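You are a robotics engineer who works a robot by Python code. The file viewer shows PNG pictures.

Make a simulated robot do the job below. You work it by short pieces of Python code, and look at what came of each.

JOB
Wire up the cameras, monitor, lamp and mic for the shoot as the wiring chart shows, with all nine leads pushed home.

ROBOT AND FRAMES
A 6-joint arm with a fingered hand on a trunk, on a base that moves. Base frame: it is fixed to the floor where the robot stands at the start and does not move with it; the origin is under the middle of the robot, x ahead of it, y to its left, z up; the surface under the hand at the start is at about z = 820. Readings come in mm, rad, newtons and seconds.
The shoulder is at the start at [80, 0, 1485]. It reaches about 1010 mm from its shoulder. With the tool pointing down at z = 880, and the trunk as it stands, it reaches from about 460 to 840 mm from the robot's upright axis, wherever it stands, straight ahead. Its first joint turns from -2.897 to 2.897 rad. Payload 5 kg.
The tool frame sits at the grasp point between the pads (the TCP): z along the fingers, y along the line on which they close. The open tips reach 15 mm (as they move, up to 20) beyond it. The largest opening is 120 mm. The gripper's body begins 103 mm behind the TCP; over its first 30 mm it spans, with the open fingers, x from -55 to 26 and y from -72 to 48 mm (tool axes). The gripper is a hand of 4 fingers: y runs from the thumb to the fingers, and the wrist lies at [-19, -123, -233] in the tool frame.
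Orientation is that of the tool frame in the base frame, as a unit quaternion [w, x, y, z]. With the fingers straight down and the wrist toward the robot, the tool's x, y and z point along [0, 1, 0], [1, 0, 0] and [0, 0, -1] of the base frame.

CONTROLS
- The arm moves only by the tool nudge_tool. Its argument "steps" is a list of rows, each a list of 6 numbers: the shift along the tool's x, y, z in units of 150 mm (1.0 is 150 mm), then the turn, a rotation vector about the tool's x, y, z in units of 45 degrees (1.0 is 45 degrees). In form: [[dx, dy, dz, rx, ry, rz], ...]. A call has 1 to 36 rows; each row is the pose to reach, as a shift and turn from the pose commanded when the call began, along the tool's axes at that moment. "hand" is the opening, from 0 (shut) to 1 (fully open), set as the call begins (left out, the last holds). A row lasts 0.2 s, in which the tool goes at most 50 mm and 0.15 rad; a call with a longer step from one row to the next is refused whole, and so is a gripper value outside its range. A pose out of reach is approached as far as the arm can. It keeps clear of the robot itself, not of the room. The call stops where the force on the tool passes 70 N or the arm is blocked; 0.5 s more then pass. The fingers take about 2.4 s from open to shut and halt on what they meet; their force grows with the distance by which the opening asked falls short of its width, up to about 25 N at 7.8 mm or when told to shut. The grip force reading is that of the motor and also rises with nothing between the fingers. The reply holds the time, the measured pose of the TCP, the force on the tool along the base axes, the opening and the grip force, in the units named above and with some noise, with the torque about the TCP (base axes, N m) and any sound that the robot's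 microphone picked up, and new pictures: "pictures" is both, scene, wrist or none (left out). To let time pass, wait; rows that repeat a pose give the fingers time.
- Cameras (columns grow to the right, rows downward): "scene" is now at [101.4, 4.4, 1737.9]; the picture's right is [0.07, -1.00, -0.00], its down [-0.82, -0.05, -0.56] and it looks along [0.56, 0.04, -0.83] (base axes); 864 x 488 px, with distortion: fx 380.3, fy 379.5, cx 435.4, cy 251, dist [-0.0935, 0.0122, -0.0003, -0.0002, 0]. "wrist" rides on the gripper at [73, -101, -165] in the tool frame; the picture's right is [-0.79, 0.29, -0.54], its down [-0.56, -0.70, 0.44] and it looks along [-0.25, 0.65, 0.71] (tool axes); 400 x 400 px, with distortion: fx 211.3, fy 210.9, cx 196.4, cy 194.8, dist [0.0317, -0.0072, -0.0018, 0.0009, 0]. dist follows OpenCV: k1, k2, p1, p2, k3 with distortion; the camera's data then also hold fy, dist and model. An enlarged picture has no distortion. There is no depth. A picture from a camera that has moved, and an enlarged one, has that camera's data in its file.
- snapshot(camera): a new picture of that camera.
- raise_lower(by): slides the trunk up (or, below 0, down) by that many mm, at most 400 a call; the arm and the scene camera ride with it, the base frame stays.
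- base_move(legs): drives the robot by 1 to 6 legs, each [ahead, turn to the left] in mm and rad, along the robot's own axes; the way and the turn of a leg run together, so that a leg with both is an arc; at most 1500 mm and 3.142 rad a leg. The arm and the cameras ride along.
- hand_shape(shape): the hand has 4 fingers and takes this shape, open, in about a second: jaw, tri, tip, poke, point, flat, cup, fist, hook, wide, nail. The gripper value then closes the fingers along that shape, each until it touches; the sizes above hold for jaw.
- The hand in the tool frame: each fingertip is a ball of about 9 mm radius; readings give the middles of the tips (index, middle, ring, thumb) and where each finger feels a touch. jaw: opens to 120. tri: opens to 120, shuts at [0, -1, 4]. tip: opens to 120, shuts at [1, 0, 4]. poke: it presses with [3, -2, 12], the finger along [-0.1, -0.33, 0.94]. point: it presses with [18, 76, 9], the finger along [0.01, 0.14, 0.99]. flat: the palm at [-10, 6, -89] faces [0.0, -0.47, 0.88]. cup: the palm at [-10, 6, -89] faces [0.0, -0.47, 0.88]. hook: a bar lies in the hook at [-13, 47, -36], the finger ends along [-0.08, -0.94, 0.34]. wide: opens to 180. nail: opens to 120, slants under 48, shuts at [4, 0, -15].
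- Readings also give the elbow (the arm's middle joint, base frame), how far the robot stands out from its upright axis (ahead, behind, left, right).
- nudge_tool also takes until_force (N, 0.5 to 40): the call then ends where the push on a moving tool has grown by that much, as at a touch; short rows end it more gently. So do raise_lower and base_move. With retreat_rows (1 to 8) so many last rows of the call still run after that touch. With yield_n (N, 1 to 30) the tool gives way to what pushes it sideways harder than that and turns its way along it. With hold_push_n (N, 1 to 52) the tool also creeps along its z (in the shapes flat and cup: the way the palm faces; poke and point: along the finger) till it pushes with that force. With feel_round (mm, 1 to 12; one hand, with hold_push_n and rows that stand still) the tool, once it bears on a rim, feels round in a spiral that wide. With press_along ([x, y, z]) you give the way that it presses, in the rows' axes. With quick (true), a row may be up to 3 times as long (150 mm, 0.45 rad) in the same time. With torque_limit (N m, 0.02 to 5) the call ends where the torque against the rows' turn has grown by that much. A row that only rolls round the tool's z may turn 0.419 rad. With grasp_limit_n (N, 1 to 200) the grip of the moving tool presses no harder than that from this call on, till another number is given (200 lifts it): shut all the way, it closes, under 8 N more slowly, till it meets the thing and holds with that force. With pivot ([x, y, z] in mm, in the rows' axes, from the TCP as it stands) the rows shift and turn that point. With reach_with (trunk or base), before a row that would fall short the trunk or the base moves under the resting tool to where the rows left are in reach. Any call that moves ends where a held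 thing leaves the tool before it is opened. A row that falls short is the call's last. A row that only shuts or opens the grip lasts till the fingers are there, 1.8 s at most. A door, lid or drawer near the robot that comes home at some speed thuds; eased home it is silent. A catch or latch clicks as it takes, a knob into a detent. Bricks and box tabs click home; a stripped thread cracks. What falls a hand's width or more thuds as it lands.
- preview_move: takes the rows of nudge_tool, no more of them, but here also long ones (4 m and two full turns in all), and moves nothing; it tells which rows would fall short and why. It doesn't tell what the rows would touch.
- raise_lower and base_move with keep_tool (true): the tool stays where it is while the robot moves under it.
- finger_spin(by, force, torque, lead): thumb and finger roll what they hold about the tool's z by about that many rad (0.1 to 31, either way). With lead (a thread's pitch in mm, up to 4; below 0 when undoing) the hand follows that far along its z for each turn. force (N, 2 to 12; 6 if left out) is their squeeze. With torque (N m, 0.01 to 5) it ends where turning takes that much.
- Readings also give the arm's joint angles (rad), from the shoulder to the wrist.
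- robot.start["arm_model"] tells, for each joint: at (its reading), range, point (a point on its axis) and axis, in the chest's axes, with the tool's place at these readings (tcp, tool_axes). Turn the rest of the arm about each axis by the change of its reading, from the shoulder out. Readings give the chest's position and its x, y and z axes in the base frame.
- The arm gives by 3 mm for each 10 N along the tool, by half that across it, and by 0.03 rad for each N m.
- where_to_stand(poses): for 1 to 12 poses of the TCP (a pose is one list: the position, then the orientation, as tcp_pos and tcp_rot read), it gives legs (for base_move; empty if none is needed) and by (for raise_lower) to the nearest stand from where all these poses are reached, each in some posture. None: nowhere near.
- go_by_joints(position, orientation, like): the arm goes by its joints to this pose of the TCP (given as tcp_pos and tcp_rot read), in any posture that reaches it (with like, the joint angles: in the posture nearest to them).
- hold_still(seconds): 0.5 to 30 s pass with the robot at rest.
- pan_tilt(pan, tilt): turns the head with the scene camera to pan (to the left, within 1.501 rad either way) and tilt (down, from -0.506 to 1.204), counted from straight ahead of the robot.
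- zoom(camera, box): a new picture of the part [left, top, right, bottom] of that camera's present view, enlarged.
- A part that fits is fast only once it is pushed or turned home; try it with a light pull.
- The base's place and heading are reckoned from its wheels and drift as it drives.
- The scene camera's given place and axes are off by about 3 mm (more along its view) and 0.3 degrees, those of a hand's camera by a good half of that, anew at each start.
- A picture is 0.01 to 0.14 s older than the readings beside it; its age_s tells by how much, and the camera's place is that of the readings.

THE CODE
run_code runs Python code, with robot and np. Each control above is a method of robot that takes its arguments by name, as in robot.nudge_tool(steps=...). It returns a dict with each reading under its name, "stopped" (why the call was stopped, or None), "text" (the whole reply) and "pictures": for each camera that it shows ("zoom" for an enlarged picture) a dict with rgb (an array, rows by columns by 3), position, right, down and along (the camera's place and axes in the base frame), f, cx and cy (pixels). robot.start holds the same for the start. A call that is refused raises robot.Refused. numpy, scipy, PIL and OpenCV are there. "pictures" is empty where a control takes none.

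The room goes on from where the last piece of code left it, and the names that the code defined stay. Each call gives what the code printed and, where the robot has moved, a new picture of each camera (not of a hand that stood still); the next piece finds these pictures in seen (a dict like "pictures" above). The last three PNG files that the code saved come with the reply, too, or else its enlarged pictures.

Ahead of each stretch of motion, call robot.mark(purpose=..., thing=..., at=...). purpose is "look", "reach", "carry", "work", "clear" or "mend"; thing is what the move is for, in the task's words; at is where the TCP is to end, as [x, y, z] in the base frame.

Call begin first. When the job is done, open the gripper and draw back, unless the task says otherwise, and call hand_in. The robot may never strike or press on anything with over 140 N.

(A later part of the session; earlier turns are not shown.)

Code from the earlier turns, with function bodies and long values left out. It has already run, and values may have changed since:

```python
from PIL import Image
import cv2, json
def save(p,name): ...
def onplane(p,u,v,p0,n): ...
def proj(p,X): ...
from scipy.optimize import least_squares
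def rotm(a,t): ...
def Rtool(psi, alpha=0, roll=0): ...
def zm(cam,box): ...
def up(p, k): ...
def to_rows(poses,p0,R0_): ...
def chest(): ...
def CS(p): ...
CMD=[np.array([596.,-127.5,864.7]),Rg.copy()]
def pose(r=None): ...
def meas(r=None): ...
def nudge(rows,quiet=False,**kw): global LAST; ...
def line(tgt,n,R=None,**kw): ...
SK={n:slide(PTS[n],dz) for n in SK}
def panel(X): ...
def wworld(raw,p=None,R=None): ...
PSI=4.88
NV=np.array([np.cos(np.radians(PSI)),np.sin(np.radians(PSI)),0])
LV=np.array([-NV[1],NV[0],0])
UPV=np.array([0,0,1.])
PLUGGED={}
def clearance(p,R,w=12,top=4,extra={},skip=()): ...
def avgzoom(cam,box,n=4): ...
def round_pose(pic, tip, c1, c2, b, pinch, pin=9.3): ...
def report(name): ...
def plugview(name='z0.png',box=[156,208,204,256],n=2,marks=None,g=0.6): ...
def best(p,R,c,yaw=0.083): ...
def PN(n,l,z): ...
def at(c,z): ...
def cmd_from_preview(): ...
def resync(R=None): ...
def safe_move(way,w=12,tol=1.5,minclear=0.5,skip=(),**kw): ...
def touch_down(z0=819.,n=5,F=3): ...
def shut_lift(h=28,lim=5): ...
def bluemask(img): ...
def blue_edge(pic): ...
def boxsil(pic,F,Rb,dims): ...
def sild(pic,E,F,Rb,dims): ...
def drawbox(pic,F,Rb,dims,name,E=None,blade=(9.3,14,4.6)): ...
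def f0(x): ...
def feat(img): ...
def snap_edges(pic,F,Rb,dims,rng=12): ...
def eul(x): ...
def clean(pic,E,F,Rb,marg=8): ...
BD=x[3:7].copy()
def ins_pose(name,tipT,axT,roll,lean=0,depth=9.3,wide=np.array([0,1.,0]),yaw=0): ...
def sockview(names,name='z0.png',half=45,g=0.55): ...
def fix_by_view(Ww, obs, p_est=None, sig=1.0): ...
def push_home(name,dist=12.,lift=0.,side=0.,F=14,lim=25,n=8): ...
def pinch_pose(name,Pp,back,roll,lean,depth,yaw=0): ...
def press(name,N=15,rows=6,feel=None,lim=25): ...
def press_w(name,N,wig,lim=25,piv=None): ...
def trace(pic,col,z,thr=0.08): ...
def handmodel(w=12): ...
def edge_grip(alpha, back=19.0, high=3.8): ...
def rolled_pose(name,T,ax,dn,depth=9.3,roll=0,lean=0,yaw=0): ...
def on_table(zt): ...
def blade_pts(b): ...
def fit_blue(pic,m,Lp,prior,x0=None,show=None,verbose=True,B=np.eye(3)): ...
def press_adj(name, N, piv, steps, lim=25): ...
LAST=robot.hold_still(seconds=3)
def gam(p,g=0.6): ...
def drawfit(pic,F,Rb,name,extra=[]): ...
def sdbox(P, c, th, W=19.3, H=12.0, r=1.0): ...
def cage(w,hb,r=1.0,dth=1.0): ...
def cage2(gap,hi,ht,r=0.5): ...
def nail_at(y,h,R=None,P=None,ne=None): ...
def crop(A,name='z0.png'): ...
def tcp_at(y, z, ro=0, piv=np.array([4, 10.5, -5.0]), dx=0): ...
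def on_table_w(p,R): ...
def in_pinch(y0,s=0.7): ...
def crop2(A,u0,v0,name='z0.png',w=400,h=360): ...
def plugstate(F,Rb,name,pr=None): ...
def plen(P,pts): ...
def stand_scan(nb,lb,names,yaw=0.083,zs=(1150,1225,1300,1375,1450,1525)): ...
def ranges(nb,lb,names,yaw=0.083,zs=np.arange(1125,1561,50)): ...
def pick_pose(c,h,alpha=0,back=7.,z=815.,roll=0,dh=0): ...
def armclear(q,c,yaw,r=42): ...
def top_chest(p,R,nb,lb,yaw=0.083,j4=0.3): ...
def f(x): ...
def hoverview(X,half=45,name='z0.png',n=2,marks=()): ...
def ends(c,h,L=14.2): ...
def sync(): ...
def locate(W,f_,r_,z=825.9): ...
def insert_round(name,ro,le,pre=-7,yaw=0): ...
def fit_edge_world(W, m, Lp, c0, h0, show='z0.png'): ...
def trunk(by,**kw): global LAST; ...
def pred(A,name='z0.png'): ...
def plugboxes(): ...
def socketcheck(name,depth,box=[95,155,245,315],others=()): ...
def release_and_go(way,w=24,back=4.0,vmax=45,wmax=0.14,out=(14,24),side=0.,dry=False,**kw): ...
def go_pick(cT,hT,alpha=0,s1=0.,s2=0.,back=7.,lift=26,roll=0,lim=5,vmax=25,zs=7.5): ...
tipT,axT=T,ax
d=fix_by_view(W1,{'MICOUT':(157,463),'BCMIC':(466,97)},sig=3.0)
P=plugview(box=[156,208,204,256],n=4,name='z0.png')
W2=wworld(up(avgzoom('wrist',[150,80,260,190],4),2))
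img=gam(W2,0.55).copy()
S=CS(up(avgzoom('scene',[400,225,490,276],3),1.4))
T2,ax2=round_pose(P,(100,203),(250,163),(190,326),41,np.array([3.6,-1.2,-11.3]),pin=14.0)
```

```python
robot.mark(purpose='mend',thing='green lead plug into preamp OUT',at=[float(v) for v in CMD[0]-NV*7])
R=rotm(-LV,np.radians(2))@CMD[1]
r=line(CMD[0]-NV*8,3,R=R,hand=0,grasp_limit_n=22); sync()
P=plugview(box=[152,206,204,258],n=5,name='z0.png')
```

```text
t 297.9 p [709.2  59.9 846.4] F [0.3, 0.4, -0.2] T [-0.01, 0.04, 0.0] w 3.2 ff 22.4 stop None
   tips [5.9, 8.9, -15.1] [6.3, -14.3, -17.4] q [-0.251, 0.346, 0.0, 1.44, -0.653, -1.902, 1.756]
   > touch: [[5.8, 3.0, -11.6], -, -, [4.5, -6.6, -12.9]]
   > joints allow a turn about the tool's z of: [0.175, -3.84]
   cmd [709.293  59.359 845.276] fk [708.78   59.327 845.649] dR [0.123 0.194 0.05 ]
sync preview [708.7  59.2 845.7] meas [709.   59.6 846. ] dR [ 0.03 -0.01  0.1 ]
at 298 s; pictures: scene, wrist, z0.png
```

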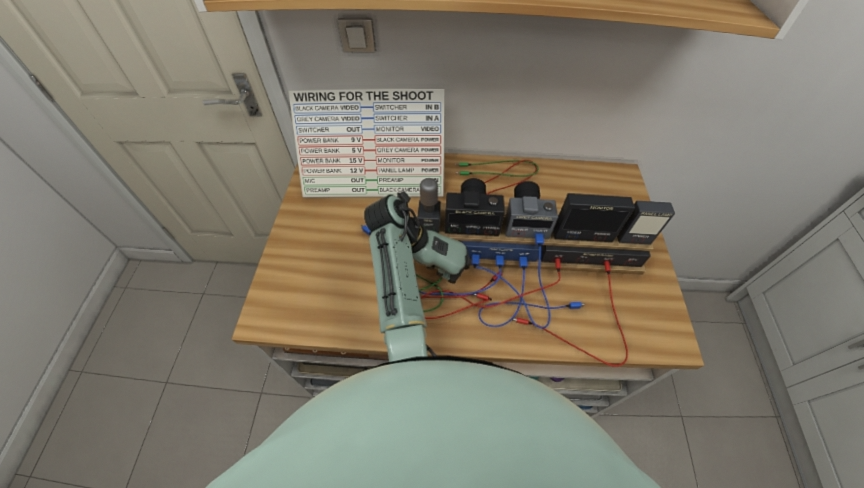

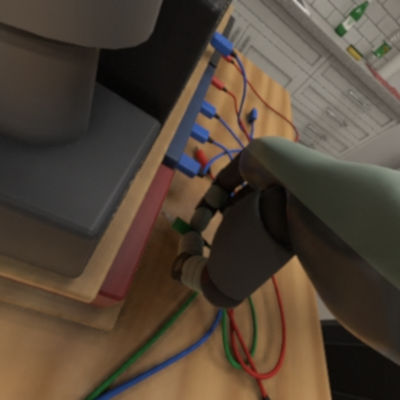

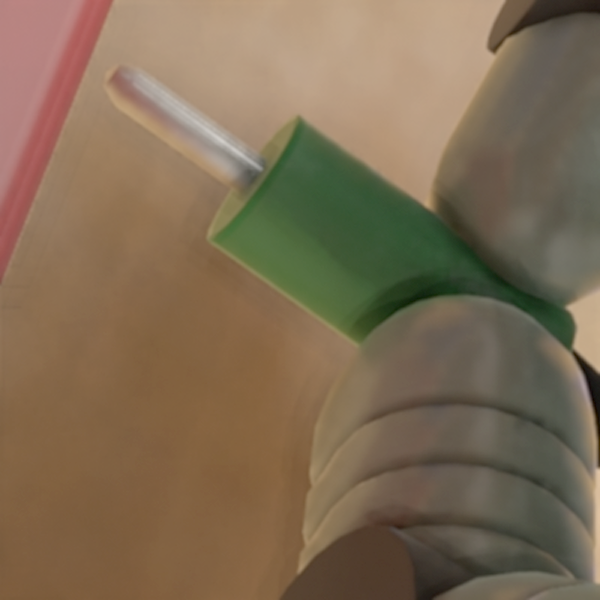

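```python
tipT,axT=round_pose(P,(108,73),(300,115),(208,238),15,np.array([5.5,-1.9,-11.0]),pin=14.0)
print('tip rel',(panel(CMD[0]+d+CMD[1]@tipT)-panel(SK['PREOUT'])).round(1))
p1,R1=ins_pose('PREOUT',tipT,axT,0,1.5,depth=-8,yaw=1); print(clearance(p1+NV*25,R1,12,3),best(p1,R1,chest()[0]))
r=line(p1-d,3,R=R1,quiet=True); sync()
P=plugview(box=[152,206,204,258],n=5,name='z0.png',marks=[tipT,tipT-axT*14])
W2=wworld(up(avgzoom('wrist',[150,80,260,190],4),2)); img=gam(W2,0.55).copy()
for n_ in ('SWA','SWB','SWOUT'):
    P_,H=boxsil(W2,SK[n_],Rtool(PSI,0),BD); cv2.polylines(img,[P_[H.vertices].round().astype(np.int32)],True,(255,255,0),1)
Image.fromarray(img).save('z1.png')
```

```text
face [ 27.546  -0.831 -10.679] tip [ 41.515   0.096 -10.641] yaw 3.8 pitch 0.2 dia 11.85 grip behind face 22.1 miss 0.5 tip px [109.85  71.7 ]
tip rel [-7.5 -5.4  0.8]
[(8.0, 'index', 'low'), (12.8, 'index', 'base'), (14.7, 'thumb', 'low')] (array([-0.253,  0.305,  0.   ,  1.498, -0.668, -1.832,  1.578]), np.float64(1.9519763289662018e-13))
sync preview [707.8  57.5 846. ] meas [708.1  58.  845.3] dR [-0.02  0.09  0.02]
at 299 s; pictures: scene, wrist, z0.png, z1.png
```

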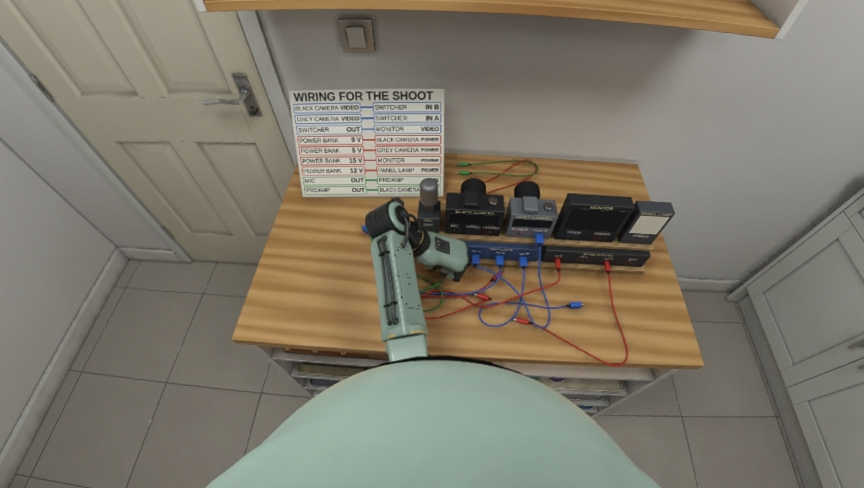

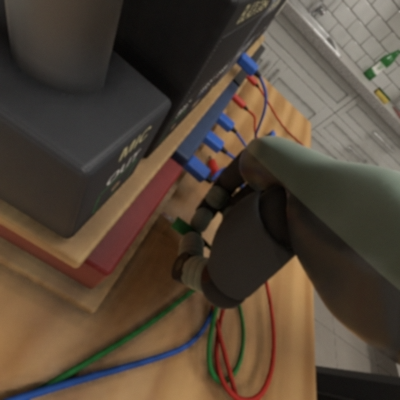

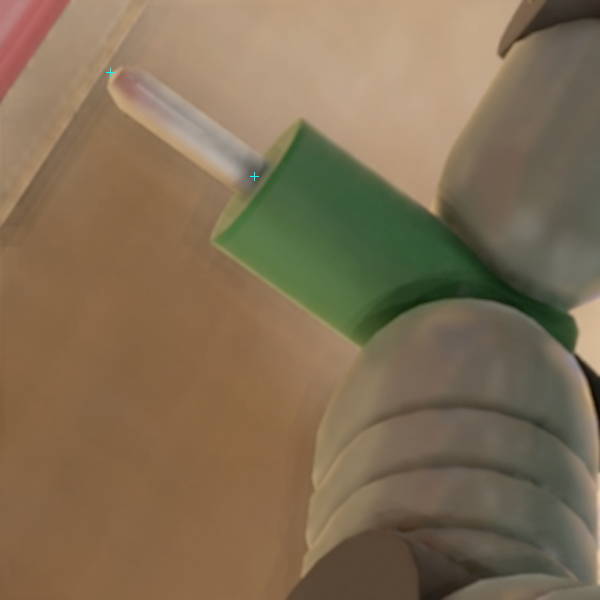

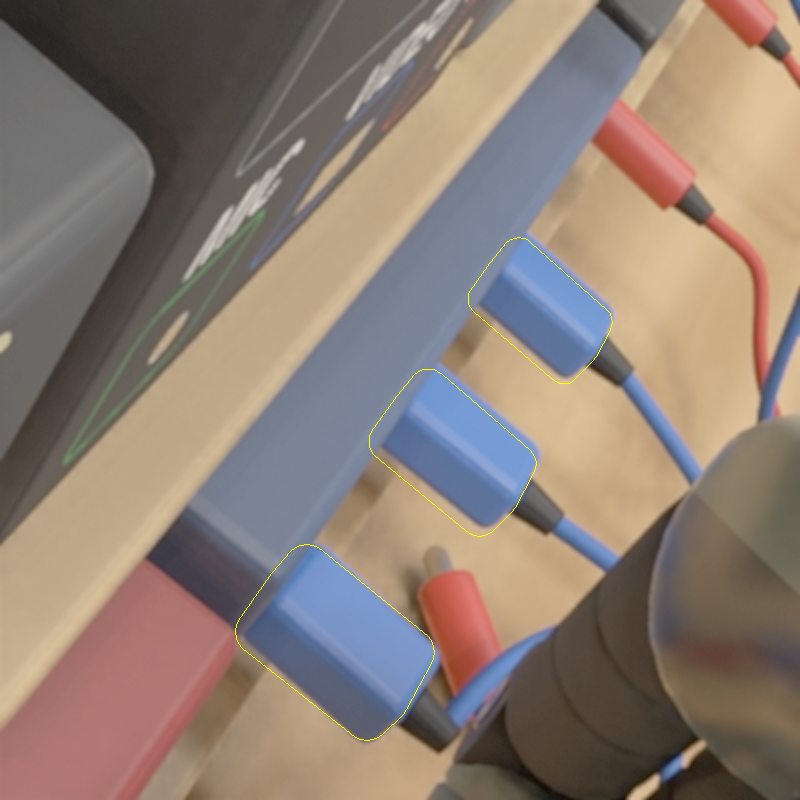

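```python
W3=sockview(['MICOUT'],half=28,name='z0.png')
print([ (n_,proj(W2,SK[n_]).round(1)) for n_ in ('BCMIC','BCVID','BCPOW')])
```

```text
MICOUT [298.7 300.7]
[('BCMIC', array([153.9, 347.2])), ('BCVID', array([323.1, 173.6])), ('BCPOW', array([442.8,  50.8]))]
at 299 s; pictures: z0.png
```

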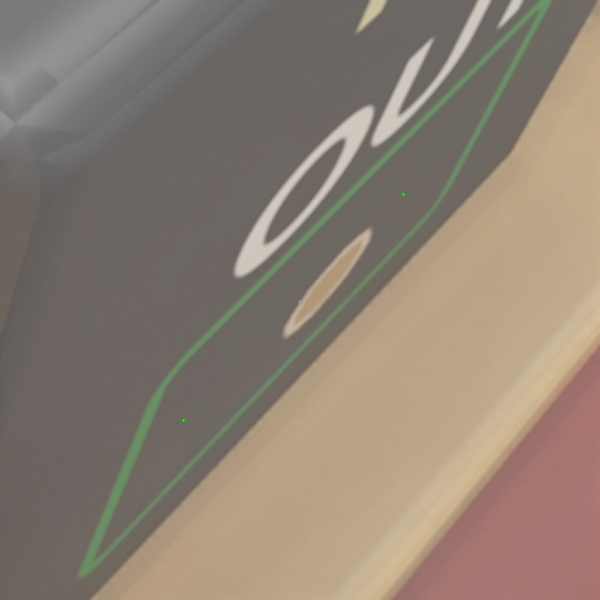

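```python
def fix_multi(obs,sig=2.0,extra=()):
    def f(d):
        o=[]
        for W,X,uv,s in obs:
            q=dict(W); q['position']=W['position']+d; X=SK[X] if isinstance(X,str) else X
            o.append((proj(q,X)-np.array(uv))/W['f']*np.linalg.norm(X-W['position'])/s)
        return np.concatenate(o+[d/sig])
    s=least_squares(f,np.zeros(3)); print('shift',(np.array([NV,LV,UPV])@s.x).round(2),'res',s.fun.round(1)); return s.x
pc=lambda n_:SK[n_]-NV*14
obs=[(W3,'MICOUT',(327.5,283),0.4),(W2,'BCMIC',(169,338),0.4),(W2,'BCVID',(336,166),0.5),(W2,'BCPOW',(455,43),0.6),(W2,pc('SWB'),proj(W2,pc('SWB'))+[3,-7],0.7),(W2,pc('SWOUT'),proj(W2,pc('SWOUT'))+[2,-4],0.7)]
d=fix_multi(obs)
tipT=tipT+np.array([-0.1,-0.15,0])
print('tip rel',(panel(CMD[0]+d+CMD[1]@tipT)-panel(SK['PREOUT'])).round(1))
```

```text
shift [ 0.43  1.13 -0.96] res [-0.  -0.3 -0.4 -0.1 -0.5 -0.  -0.7  0.3  1.   0.6  1.2 -0.1  0.2  0.6 -0.5]
tip rel [-7.9  0.  -0.2]
at 299 s; pictures: none, as the robot has not moved
```

```python
robot.mark(purpose='work',thing='green lead plug into preamp OUT',at=[float(v) for v in CMD[0]+NV*22])
p0,R0_=pose()
r=nudge(to_rows([(p0+NV*s+UPV*0.2,R0_) for s in (3,5.5,7.5,9,10.5,12)],p0,R0_),until_force=2.2); CMD[1]=R0_; report('PREOUT')
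P=plugview(box=[152,206,204,258],n=3,name='z0.png',marks=[tipT,tipT-axT*14])
```

```text
t 300.7 p [718.1  57.6 846.8] F [-0.2, 0.1, 0.2] T [0.03, -0.03, -0.01] w 2.6 ff 21.8 stop stopped in row 6: the force on the tool changed by as much as was asked; the commanded pose now lies on the row's line, as far along as the tool got
   tips [6.8, 9.0, -15.6] [4.8, -13.6, -15.8] q [-0.244, 0.328, 0.0, 1.466, -0.665, -1.824, 1.581]
   > touch: [[5.7, 2.8, -12.2], -, -, [4.2, -7.5, -11.0]]
   > joints allow a turn about the tool's z of: [0.349, -3.665]
   > stopped in row 6: the force on the tool changed by as much as was asked; the commanded pose now lies on the row's line, as far along as the tool got
   cmd [717.685  57.569 846.211] fk [717.271  57.538 845.621] dR [0. 0. 0.]
   tip rel socket: meas [ 1.4 -2.2  1.3] cmd [ 1.4 -2.1  1.3] F panel [-0.2  0.1  0.2]
at 301 s; pictures: scene, wrist, z0.png
```

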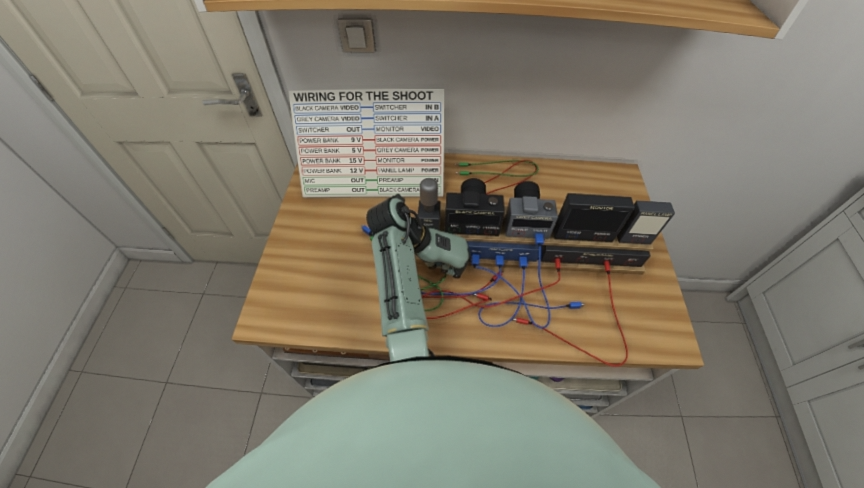

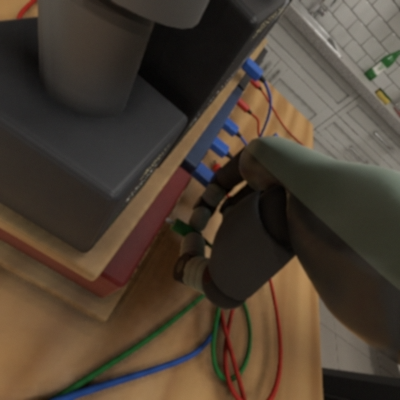

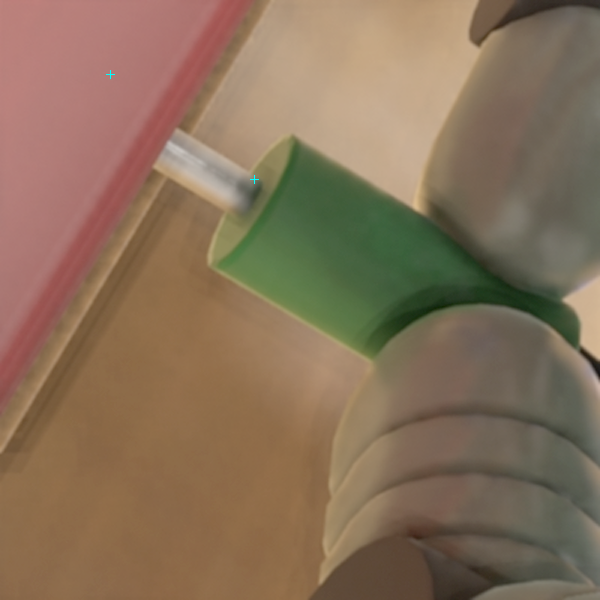

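```python
T2,ax2=round_pose(P,(150,140),(294,135),(210,265),20,np.array([5,-2.2,-11.0]),pin=14.0)
print('tip rel',(panel(CMD[0]+d+CMD[1]@T2)-panel(SK['PREOUT'])).round(1),'pinch',(panel(CMD[0]+d+CMD[1]@np.array([5,-2.2,-11]))-panel(SK['PREOUT'])).round(1))
p0,R0_=pose()
r=nudge(to_rows([(p0+NV*s+LV*l_+UPV*z_,R0_) for s,l_,z_ in ((0.8,1.2,0.4),(2,2.0,0.7),(3.5,2.2,0.8),(5,2.2,0.8))],p0,R0_),until_force=3.5); CMD[1]=R0_; report('PREOUT')
P=plugview(box=[152,206,204,258],n=3,name='z0.png',marks=[T2,T2-ax2*14])
```

```text
face [ 27.018  -2.984 -11.074] tip [ 41.012  -3.363 -11.195] yaw -1.6 pitch -0.5 dia 11.83 grip behind face 22.0 miss 0.2 tip px [100.397 106.784]
tip rel [1.1 2.3 0.9] pinch [-34.6  -1.8  -0.3]
t 301.9 p [718.6  59.9 847.2] F [-1.6, -1.2, -0.3] T [0.0, -0.04, -0.01] w 2.6 ff 21.5 stop stopped in row 3: the force on the tool changed by as much as was asked; the commanded pose now lies on the row's line, as far along as the tool got
   tips [6.8, 9.0, -15.6] [4.8, -13.6, -15.8] q [-0.25, 0.33, 0.0, 1.466, -0.665, -1.827, 1.583]
   > touch: [[4.6, 2.9, -10.8], -, -, [3.5, -7.3, -11.4]]
   > joints allow a turn about the tool's z of: [0.349, -3.665]
   > stopped in row 3: the force on the tool changed by as much as was asked; the commanded pose now lies on the row's line, as far along as the tool got
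   cmd [717.911  60.574 846.904] fk [717.221  61.247 846.609] dR [0. 0. 0.]
   tip rel socket: meas [1.9 0.9 2. ] cmd [1.9 0.9 2. ] F panel [-1.7 -1.1 -0.3]
at 302 s; pictures: scene, wrist, z0.png
```

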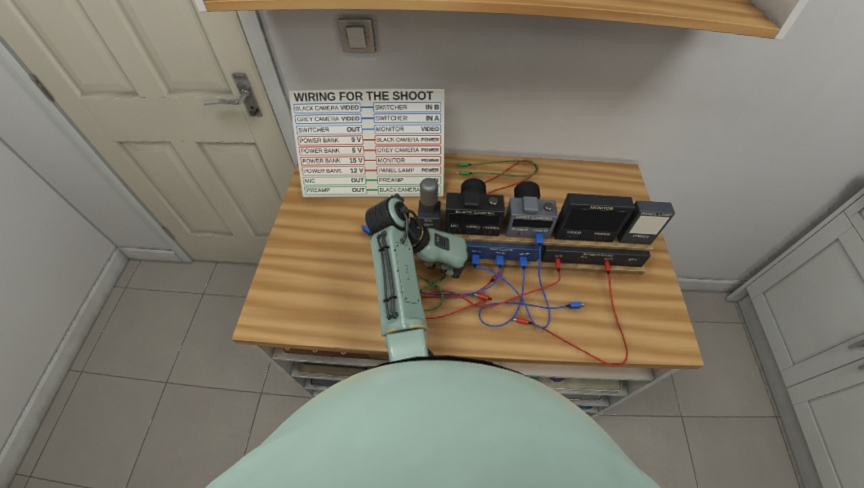

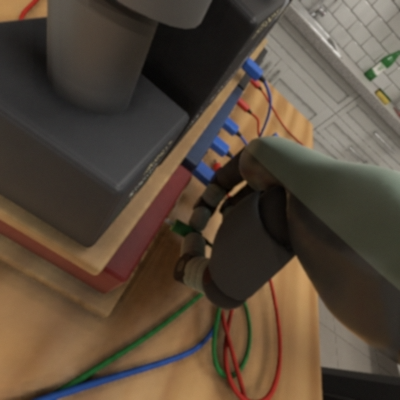

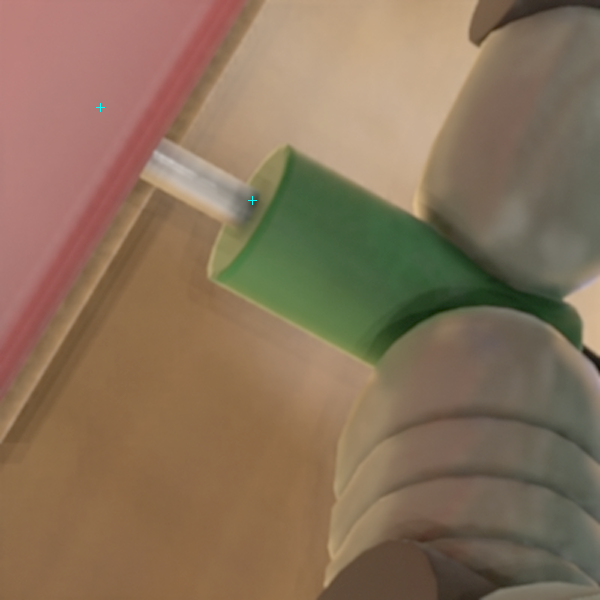

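```python
Sx=CS(up(zm('scene',[300,215,500,328]),1.5)); save(Sx,'z0.png')
for n_,uv in {'PREIN':(828,241),'PREOUT':(947,247),'SWA':(1136,255),'MICOUT':(833,90),'BCMIC':(999,98),'BCVID':(1113,104),'BCPOW':(1228,110)}.items():
    X=onplane(Sx,*uv,SK[n_],NV); print(n_,(panel(X)-panel(SK[n_])).round(1),proj(Sx,SK[n_]).round(1))
```

```text
PREIN [-0.   0.7  0.6] [829.7 241.9]
PREOUT [0.  0.7 0.8] [948.7 248.2]
SWA [0.  0.7 2.4] [1137.3  258.4]
MICOUT [0.  0.8 0.5] [835.  91.]
BCMIC [0.  0.6 0.9] [1000.5   99.6]
BCVID [0.  0.7 0.8] [1114.7  105.5]
BCPOW [-0.   0.5  0.8] [1229.   111.4]
at 302 s; pictures: z0.png
```

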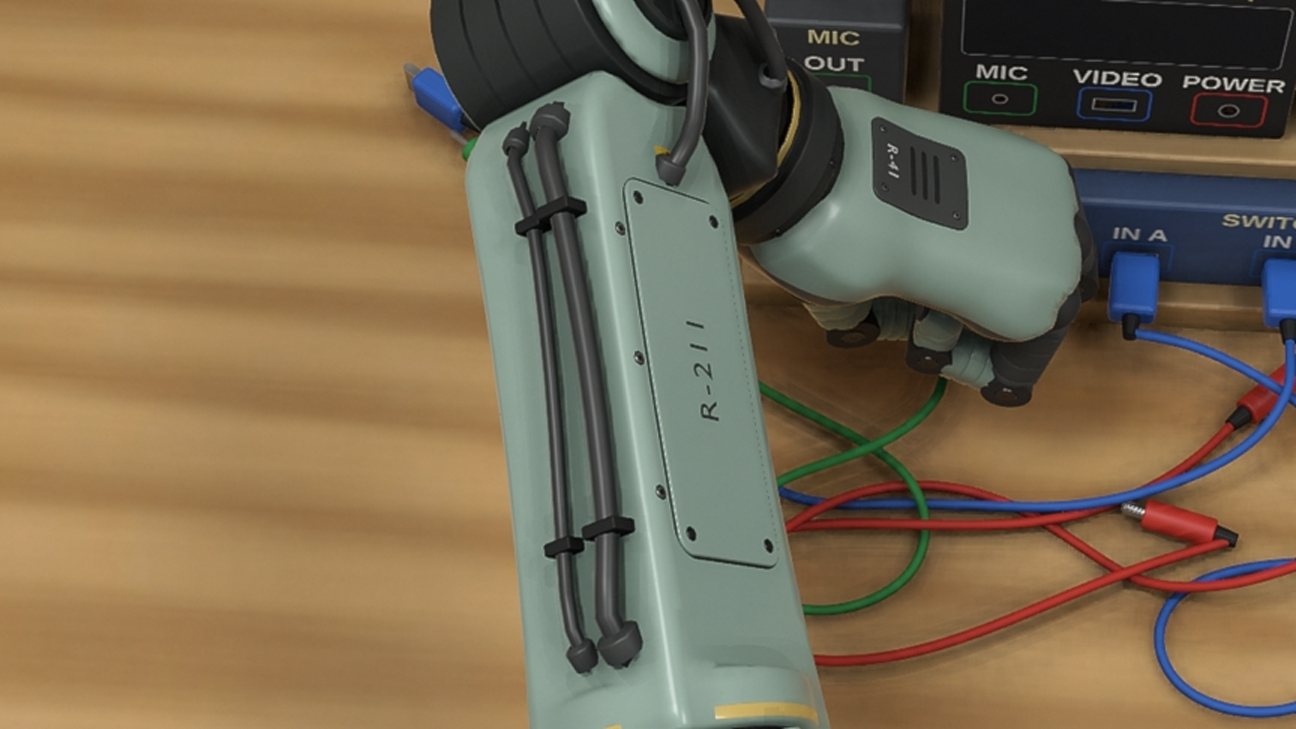

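```python
def slide_face(name,steps,N=2.0,lim=22):
    p0,R0_=pose()
    r=nudge(to_rows([(p0+LV*l_+UPV*z_,R0_) for l_,z_ in steps],p0,R0_),quiet=True,hold_push_n=N,press_along=[float(v) for v in R0_.T@NV]); CMD[1]=R0_
    print(r['stopped'],[l for l in r['text'].split('\n') if 'heard' in l],r['fingertips'][0],r['fingertips'][3]); report(name); return r
r=slide_face('PREOUT',[(-1.5,-1.2),(-3,-2.4),(-4,-2.7),(-5,-2.7),(-6,-2.7),(-7,-2.7),(-8,-2.7)])
P=plugview(box=[152,206,204,258],n=3,name='z0.png',marks=[T2,T2-ax2*14])
```

```text
None [] [6.8, 9.0, -15.6] [2.5, -13.0, -16.5]
   tip rel socket: meas [ 1.8 -7.1 -0.5] cmd [ 1.8 -7.1 -0.5] F panel [-0.6  1.2  0.2]
at 304 s; pictures: scene, wrist, z0.png
```

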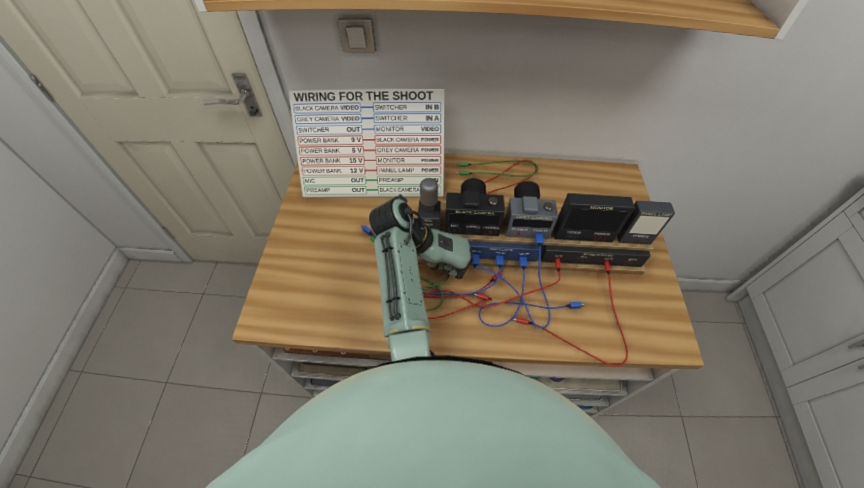

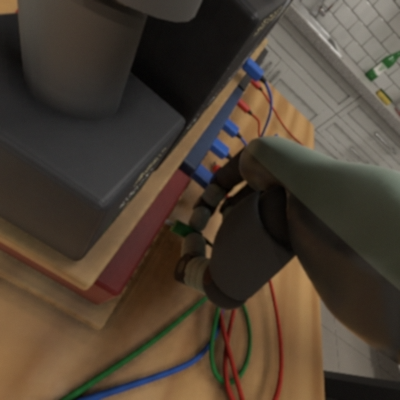

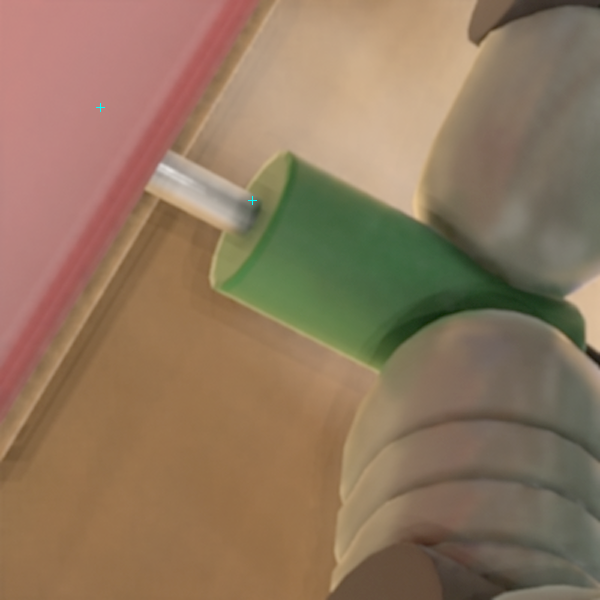

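```python
T3,ax3=round_pose(P,(155,170),(289,152),(216,291),23,np.array([4.5,-2.0,-11.0]),pin=14.0)
sync()
print('tip rel',(panel(CMD[0]+d+CMD[1]@T3)-panel(SK['PREOUT'])).round(1),'pinch',(panel(CMD[0]+d+CMD[1]@np.array([5,-2.2,-11]))-panel(SK['PREOUT'])).round(1))
W2=wworld(up(avgzoom('wrist',[150,80,260,190],4),2)); img=gam(W2,0.55).copy()
for n_ in ('SWA','SWB','SWOUT'):
    P_,H=boxsil(W2,SK[n_],Rtool(PSI,0),BD); cv2.polylines(img,[P_[H.vertices].round().astype(np.int32)],True,(255,255,0),1)
Image.fromarray(img).save('z1.png')
```

```text
face [ 26.204  -4.456 -10.86 ] tip [ 40.138  -5.817 -10.897] yaw -5.6 pitch -0.2 dia 11.95 grip behind face 21.8 miss 0.4 tip px [ 95.433 139.263]
sync preview [719.1  51.9 844. ] meas [718.5  52.6 844.4] dR [-0.09  0.15 -0.03]
tip rel [ 0.7 -0.7 -1.4] pinch [-34.   -7.2  -2.3]
at 304 s; pictures: scene, wrist, z1.png
```

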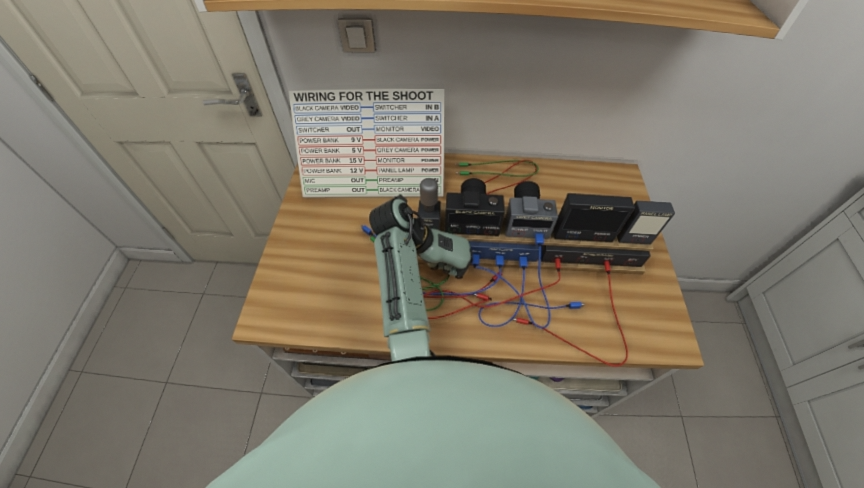

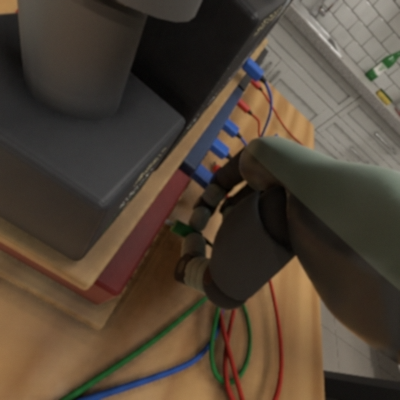

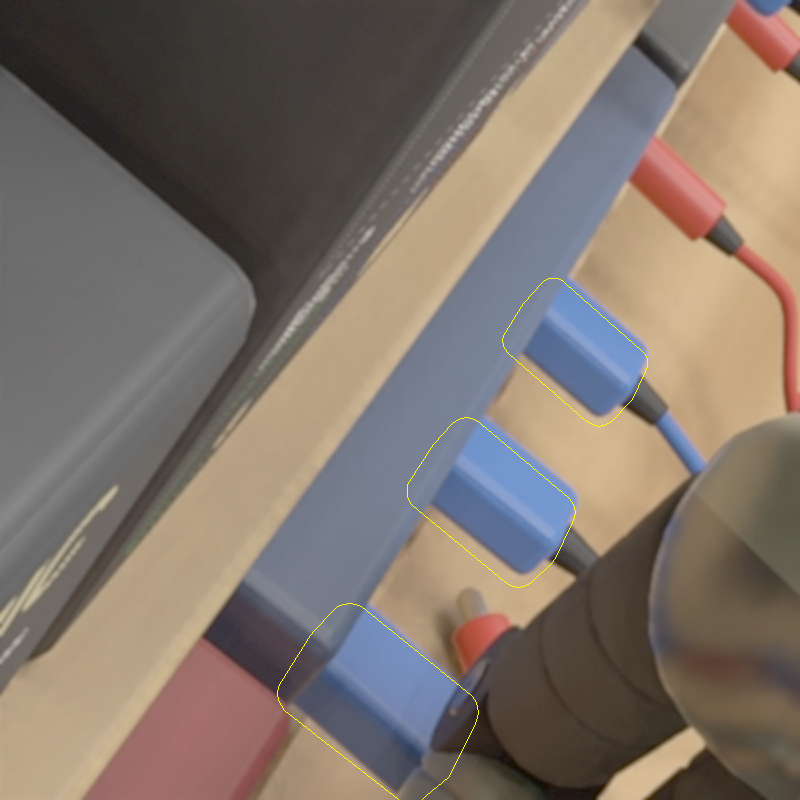

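```python
tipT,axT=T3,ax3
def slide_face(name,steps,N=2.0):
    p0,R0_=pose(); c0=p0+R0_@tipT; poses=[]
    for l_,z_,ya in steps:
        R=rotm(UPV,np.radians(ya))@R0_; poses.append((c0+LV*l_+UPV*z_-R@tipT,R))
    r=nudge(to_rows(poses,p0,R0_),quiet=True,hold_push_n=N,press_along=[float(v) for v in R0_.T@NV]); CMD[1]=poses[-1][1]
    print(r['stopped'],[l for l in r['text'].split('\n') if 'heard' in l],r['fingertips'][0],r['fingertips'][3]); report(name); return r
r=slide_face('PREOUT',[(-1,0,-2),(-2,0.6,-4),(-2.3,1.5,-5.5),(-2.2,2.4,-6),(-1.7,3.2,-6),(-0.8,3.7,-6),(0.2,3.8,-6),(1.2,3.8,-6),(1.2,3.8,-6)],N=2.5)
P=plugview(box=[152,206,204,258],n=3,name='z0.png',marks=[T3,T3-ax3*14])
```

```text
None [] [6.8, 9.0, -15.6] [3.9, -12.7, -16.0]
   tip rel socket: meas [ 0.6 -1.3  3.2] cmd [ 0.6 -1.4  3.2] F panel [-4.1 -0.8 -0.3]
at 306 s; pictures: scene, wrist, z0.png
```

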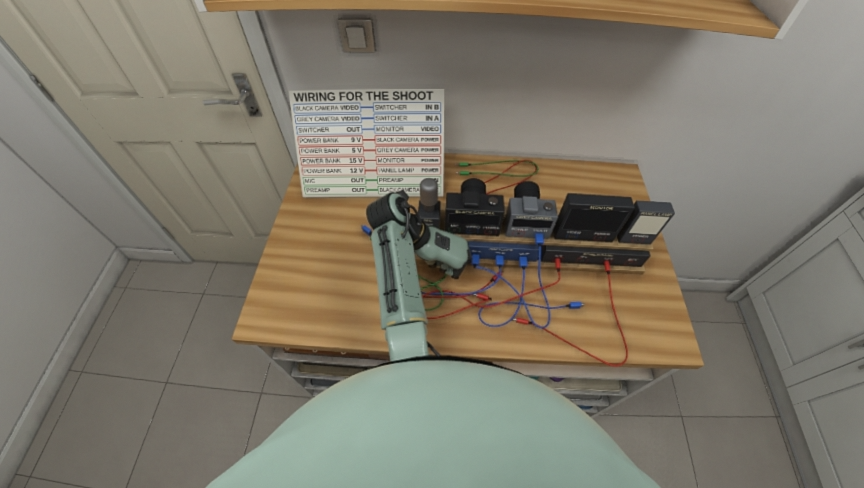

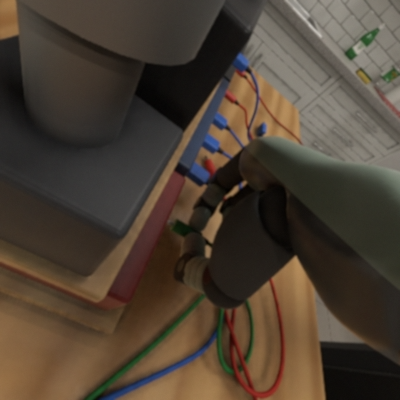

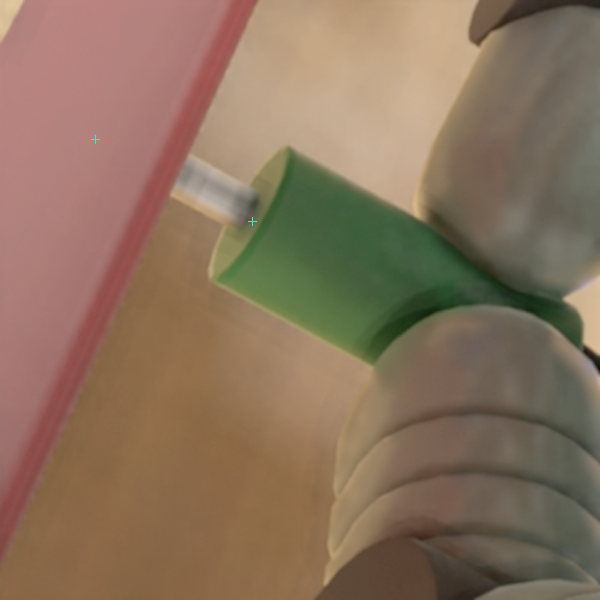

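```python
print(LAST['contact_force'],LAST['ft_torque'],LAST.get('touch')); print(clearance(*meas(),12,3))
T3,ax3=round_pose(P,(180,175),(288,147),(214,282),20,np.array([5,-2.0,-11.0]),pin=14.0)
sync()
print('tip rel',(panel(CMD[0]+d+CMD[1]@T3)-panel(SK['PREOUT'])).round(1),'pinch',(panel(CMD[0]+d+CMD[1]@np.array([5,-2.2,-11]))-panel(SK['PREOUT'])).round(1))
W2=wworld(up(avgzoom('wrist',[150,80,260,190],4),2)); img=gam(W2,0.55).copy()
for n_ in ('SWA','SWB','SWOUT'):
    P_,H=boxsil(W2,SK[n_],Rtool(PSI,0),BD); cv2.polylines(img,[P_[H.vertices].round().astype(np.int32)],True,(255,255,0),1)
Image.fromarray(img).save('z1.png')
```

```text
[-4.0, -1.1, -0.3] [0.01, -0.06, -0.04] [[5.5, 2.9, -9.9], None, None, [5.3, -6.4, -11.9]]
[(18.6, 'cam', 'michead'), (21.9, 'index', 'plug SWA'), (24.9, 'index', 'base')]
face [ 26.426  -3.741 -10.447] tip [ 40.395  -4.65  -10.223] yaw -3.7 pitch 0.9 dia 11.77 grip behind face 21.5 miss 0.4 tip px [ 95.058 128.852]
sync preview [718.7  57.2 847.6] meas [718.   56.8 847.8] dR [-0.03 -0.06 -0.04]
tip rel [ 1.6 -1.2  1.5] pinch [-33.8  -2.9   1.3]
at 306 s; pictures: scene, wrist, z1.png
```

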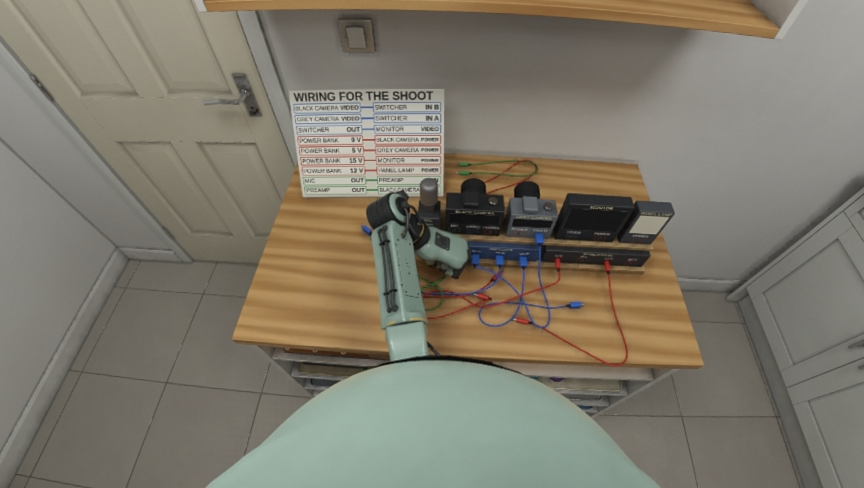

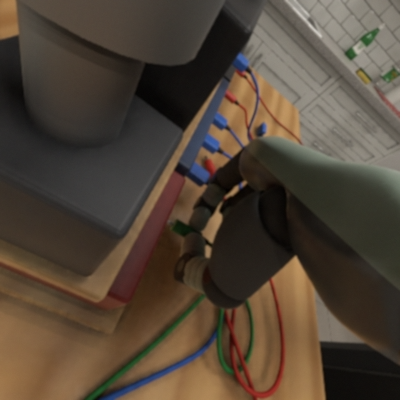

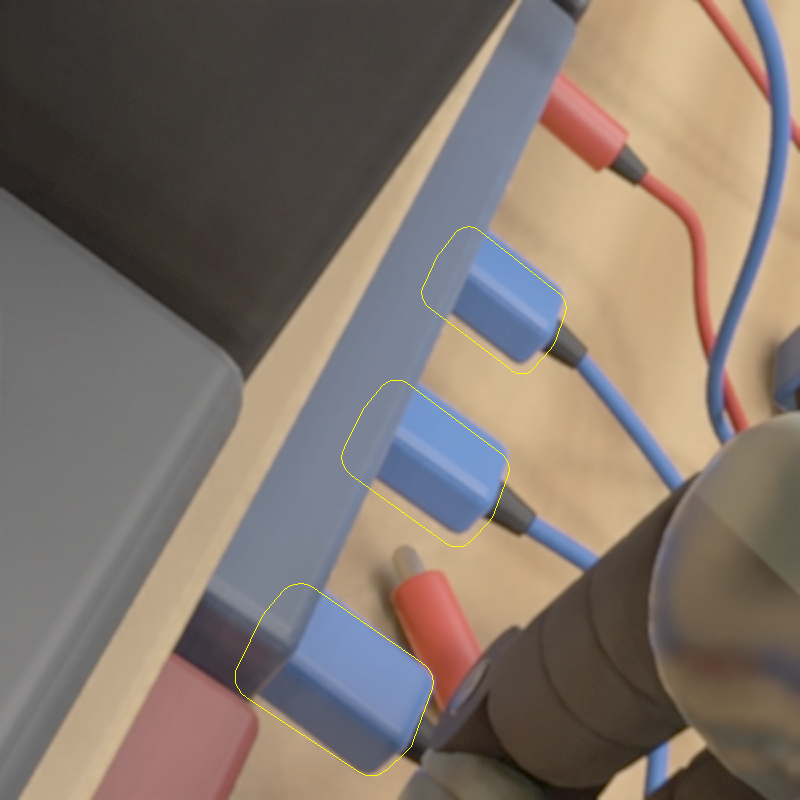

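```python
tipT,axT=T3,ax3
r=slide_face('PREOUT',[(0,0,-2),(0,-0.2,-3.5),(0,-0.4,-4),(0,-0.4,-4),(0,-0.4,-4)],N=7)
P=plugview(box=[152,206,204,258],n=3,name='z0.png',marks=[T3,T3-ax3*14])
```

```text
None [] [6.8, 9.0, -15.6] [4.4, -14.2, -15.7]
   tip rel socket: meas [ 3.8 -2.5  3.2] cmd [ 3.9 -2.5  3. ] F panel [-1.4  1.  -0.3]
at 307 s; pictures: scene, wrist, z0.png
```

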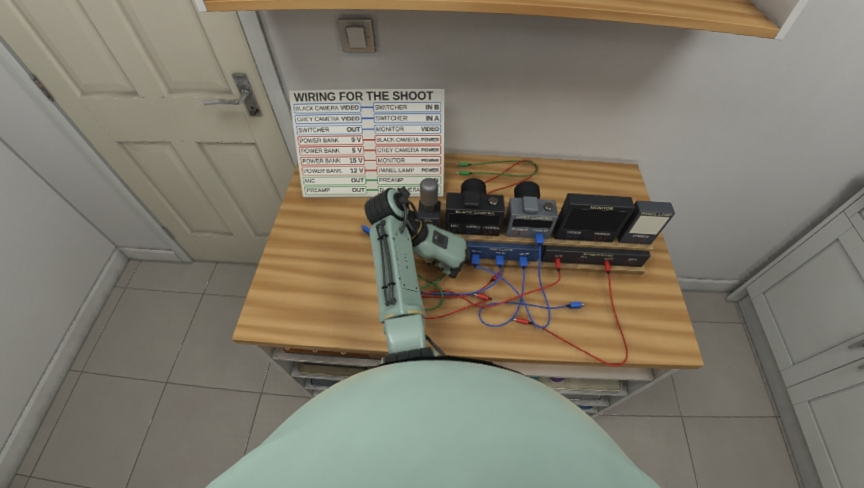

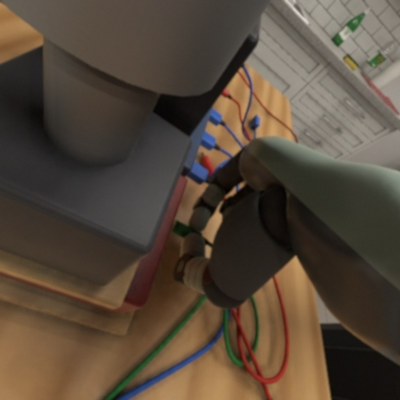

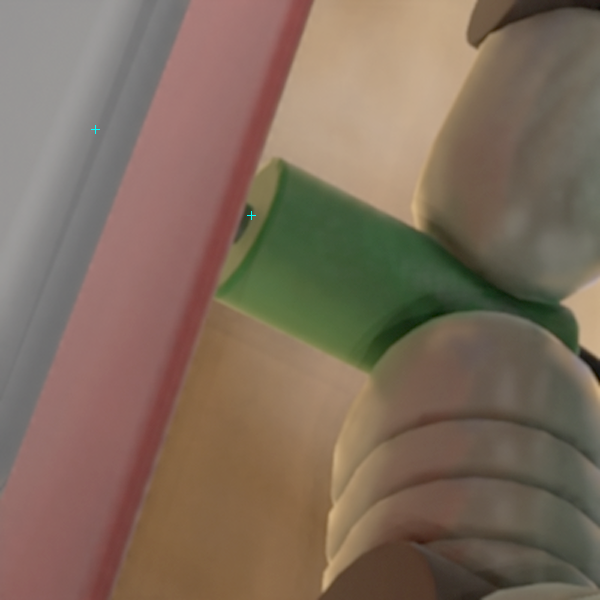

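```python
r=push_home('PREOUT',dist=14,lift=-0.5,side=0.8,F=15,lim=25,n=8); print(clearance(*meas(),12,3))
P=plugview(box=[152,196,214,258],n=2,name='z0.png')
```

```text
push: stop None | heard ['heard: snap'] w 2.5 ff 24.8 touch [[2.9, 2.9, -9.8], None, None, [4.7, -6.9, -11.3]] T [0.06, -0.11, 0.07]
   tip rel socket: meas [14.5 -1.7  1.8] cmd [17.9 -1.7  2.5] F panel [-6.8  0.7  0.9]
[(10.9, 'thumb', 'low'), (13.2, 'index', 'low'), (15.7, 'cam', 'michead')]
at 309 s; pictures: scene, wrist, z0.png
```

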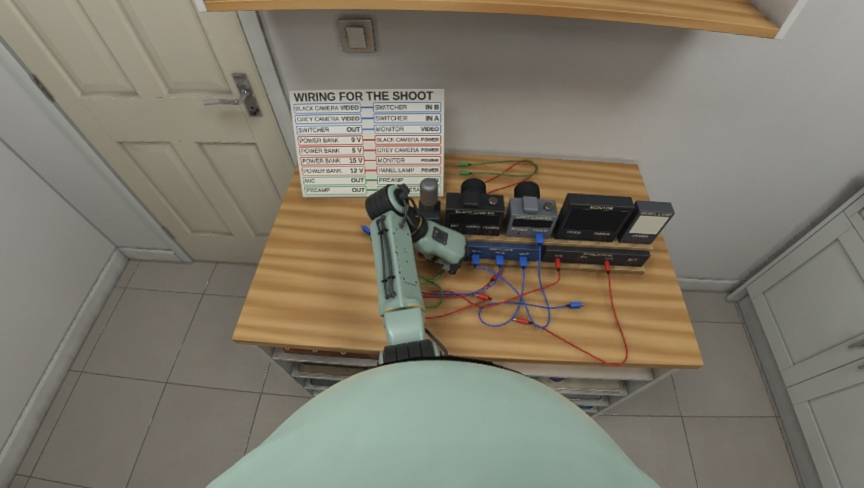

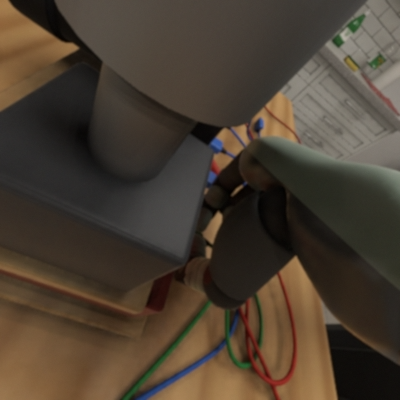

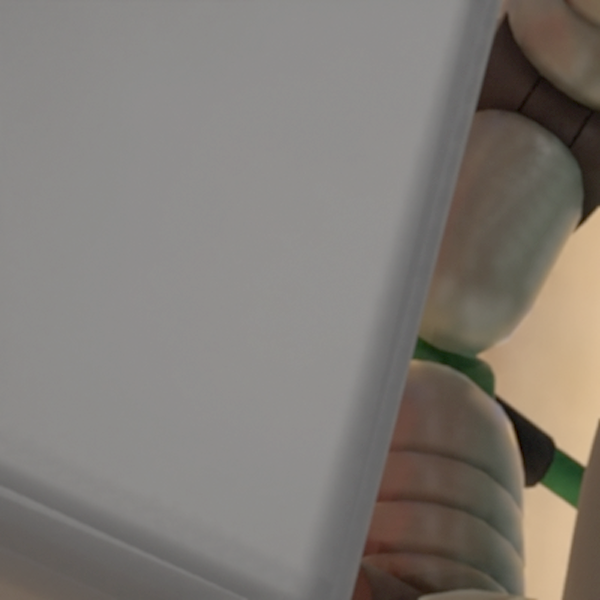

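```python
PLUGGED['PREOUT']='green'
robot.mark(purpose='clear',thing='green lead plug',at=[float(v) for v in PN(-90,150,930)])
r=release_and_go([(PN(-85,120,905),Rtool(15,12)),(PN(-90,150,930),Rtool(30,20))],w=23,back=6)
Z3=CS(up(avgzoom('scene',[335,215,445,277],4),1.6)); save(Z3,'z0.png')
```

```text
rows 11 ik err 0.0 qmin [-0.42  0.04  1.34 -0.71 -1.95  1.46] qmax [-0.24  0.41  2.05 -0.65 -1.69  1.75] clear [(24.0, 'index', 'relief PREOUT'), (46.0, 'index', 'relief PREOUT')]
t 312.0 p [660.8 133.5 929.5] F [-0.5, -0.4, 0.4] T [0.0, 0.03, -0.02] w 23.5 ff 0.1 stop None
   tips [4.0, 20.9, -14.7] [2.7, -20.5, -16.2] q [-0.424, 0.04, 0.0, 2.044, -0.648, -1.691, 1.456]
   > joints allow a turn about the tool's z of: [0.524, -3.142]
   cmd [660.676 132.296 930.   ] fk [660.411 132.454 930.539] dR [-0.025 -0.043  0.237]
sync preview [661.  133.3 929. ] meas [660.6 133.  930. ] dR [0.2  0.03 0.09]
at 312 s; pictures: scene, wrist, z0.png
```

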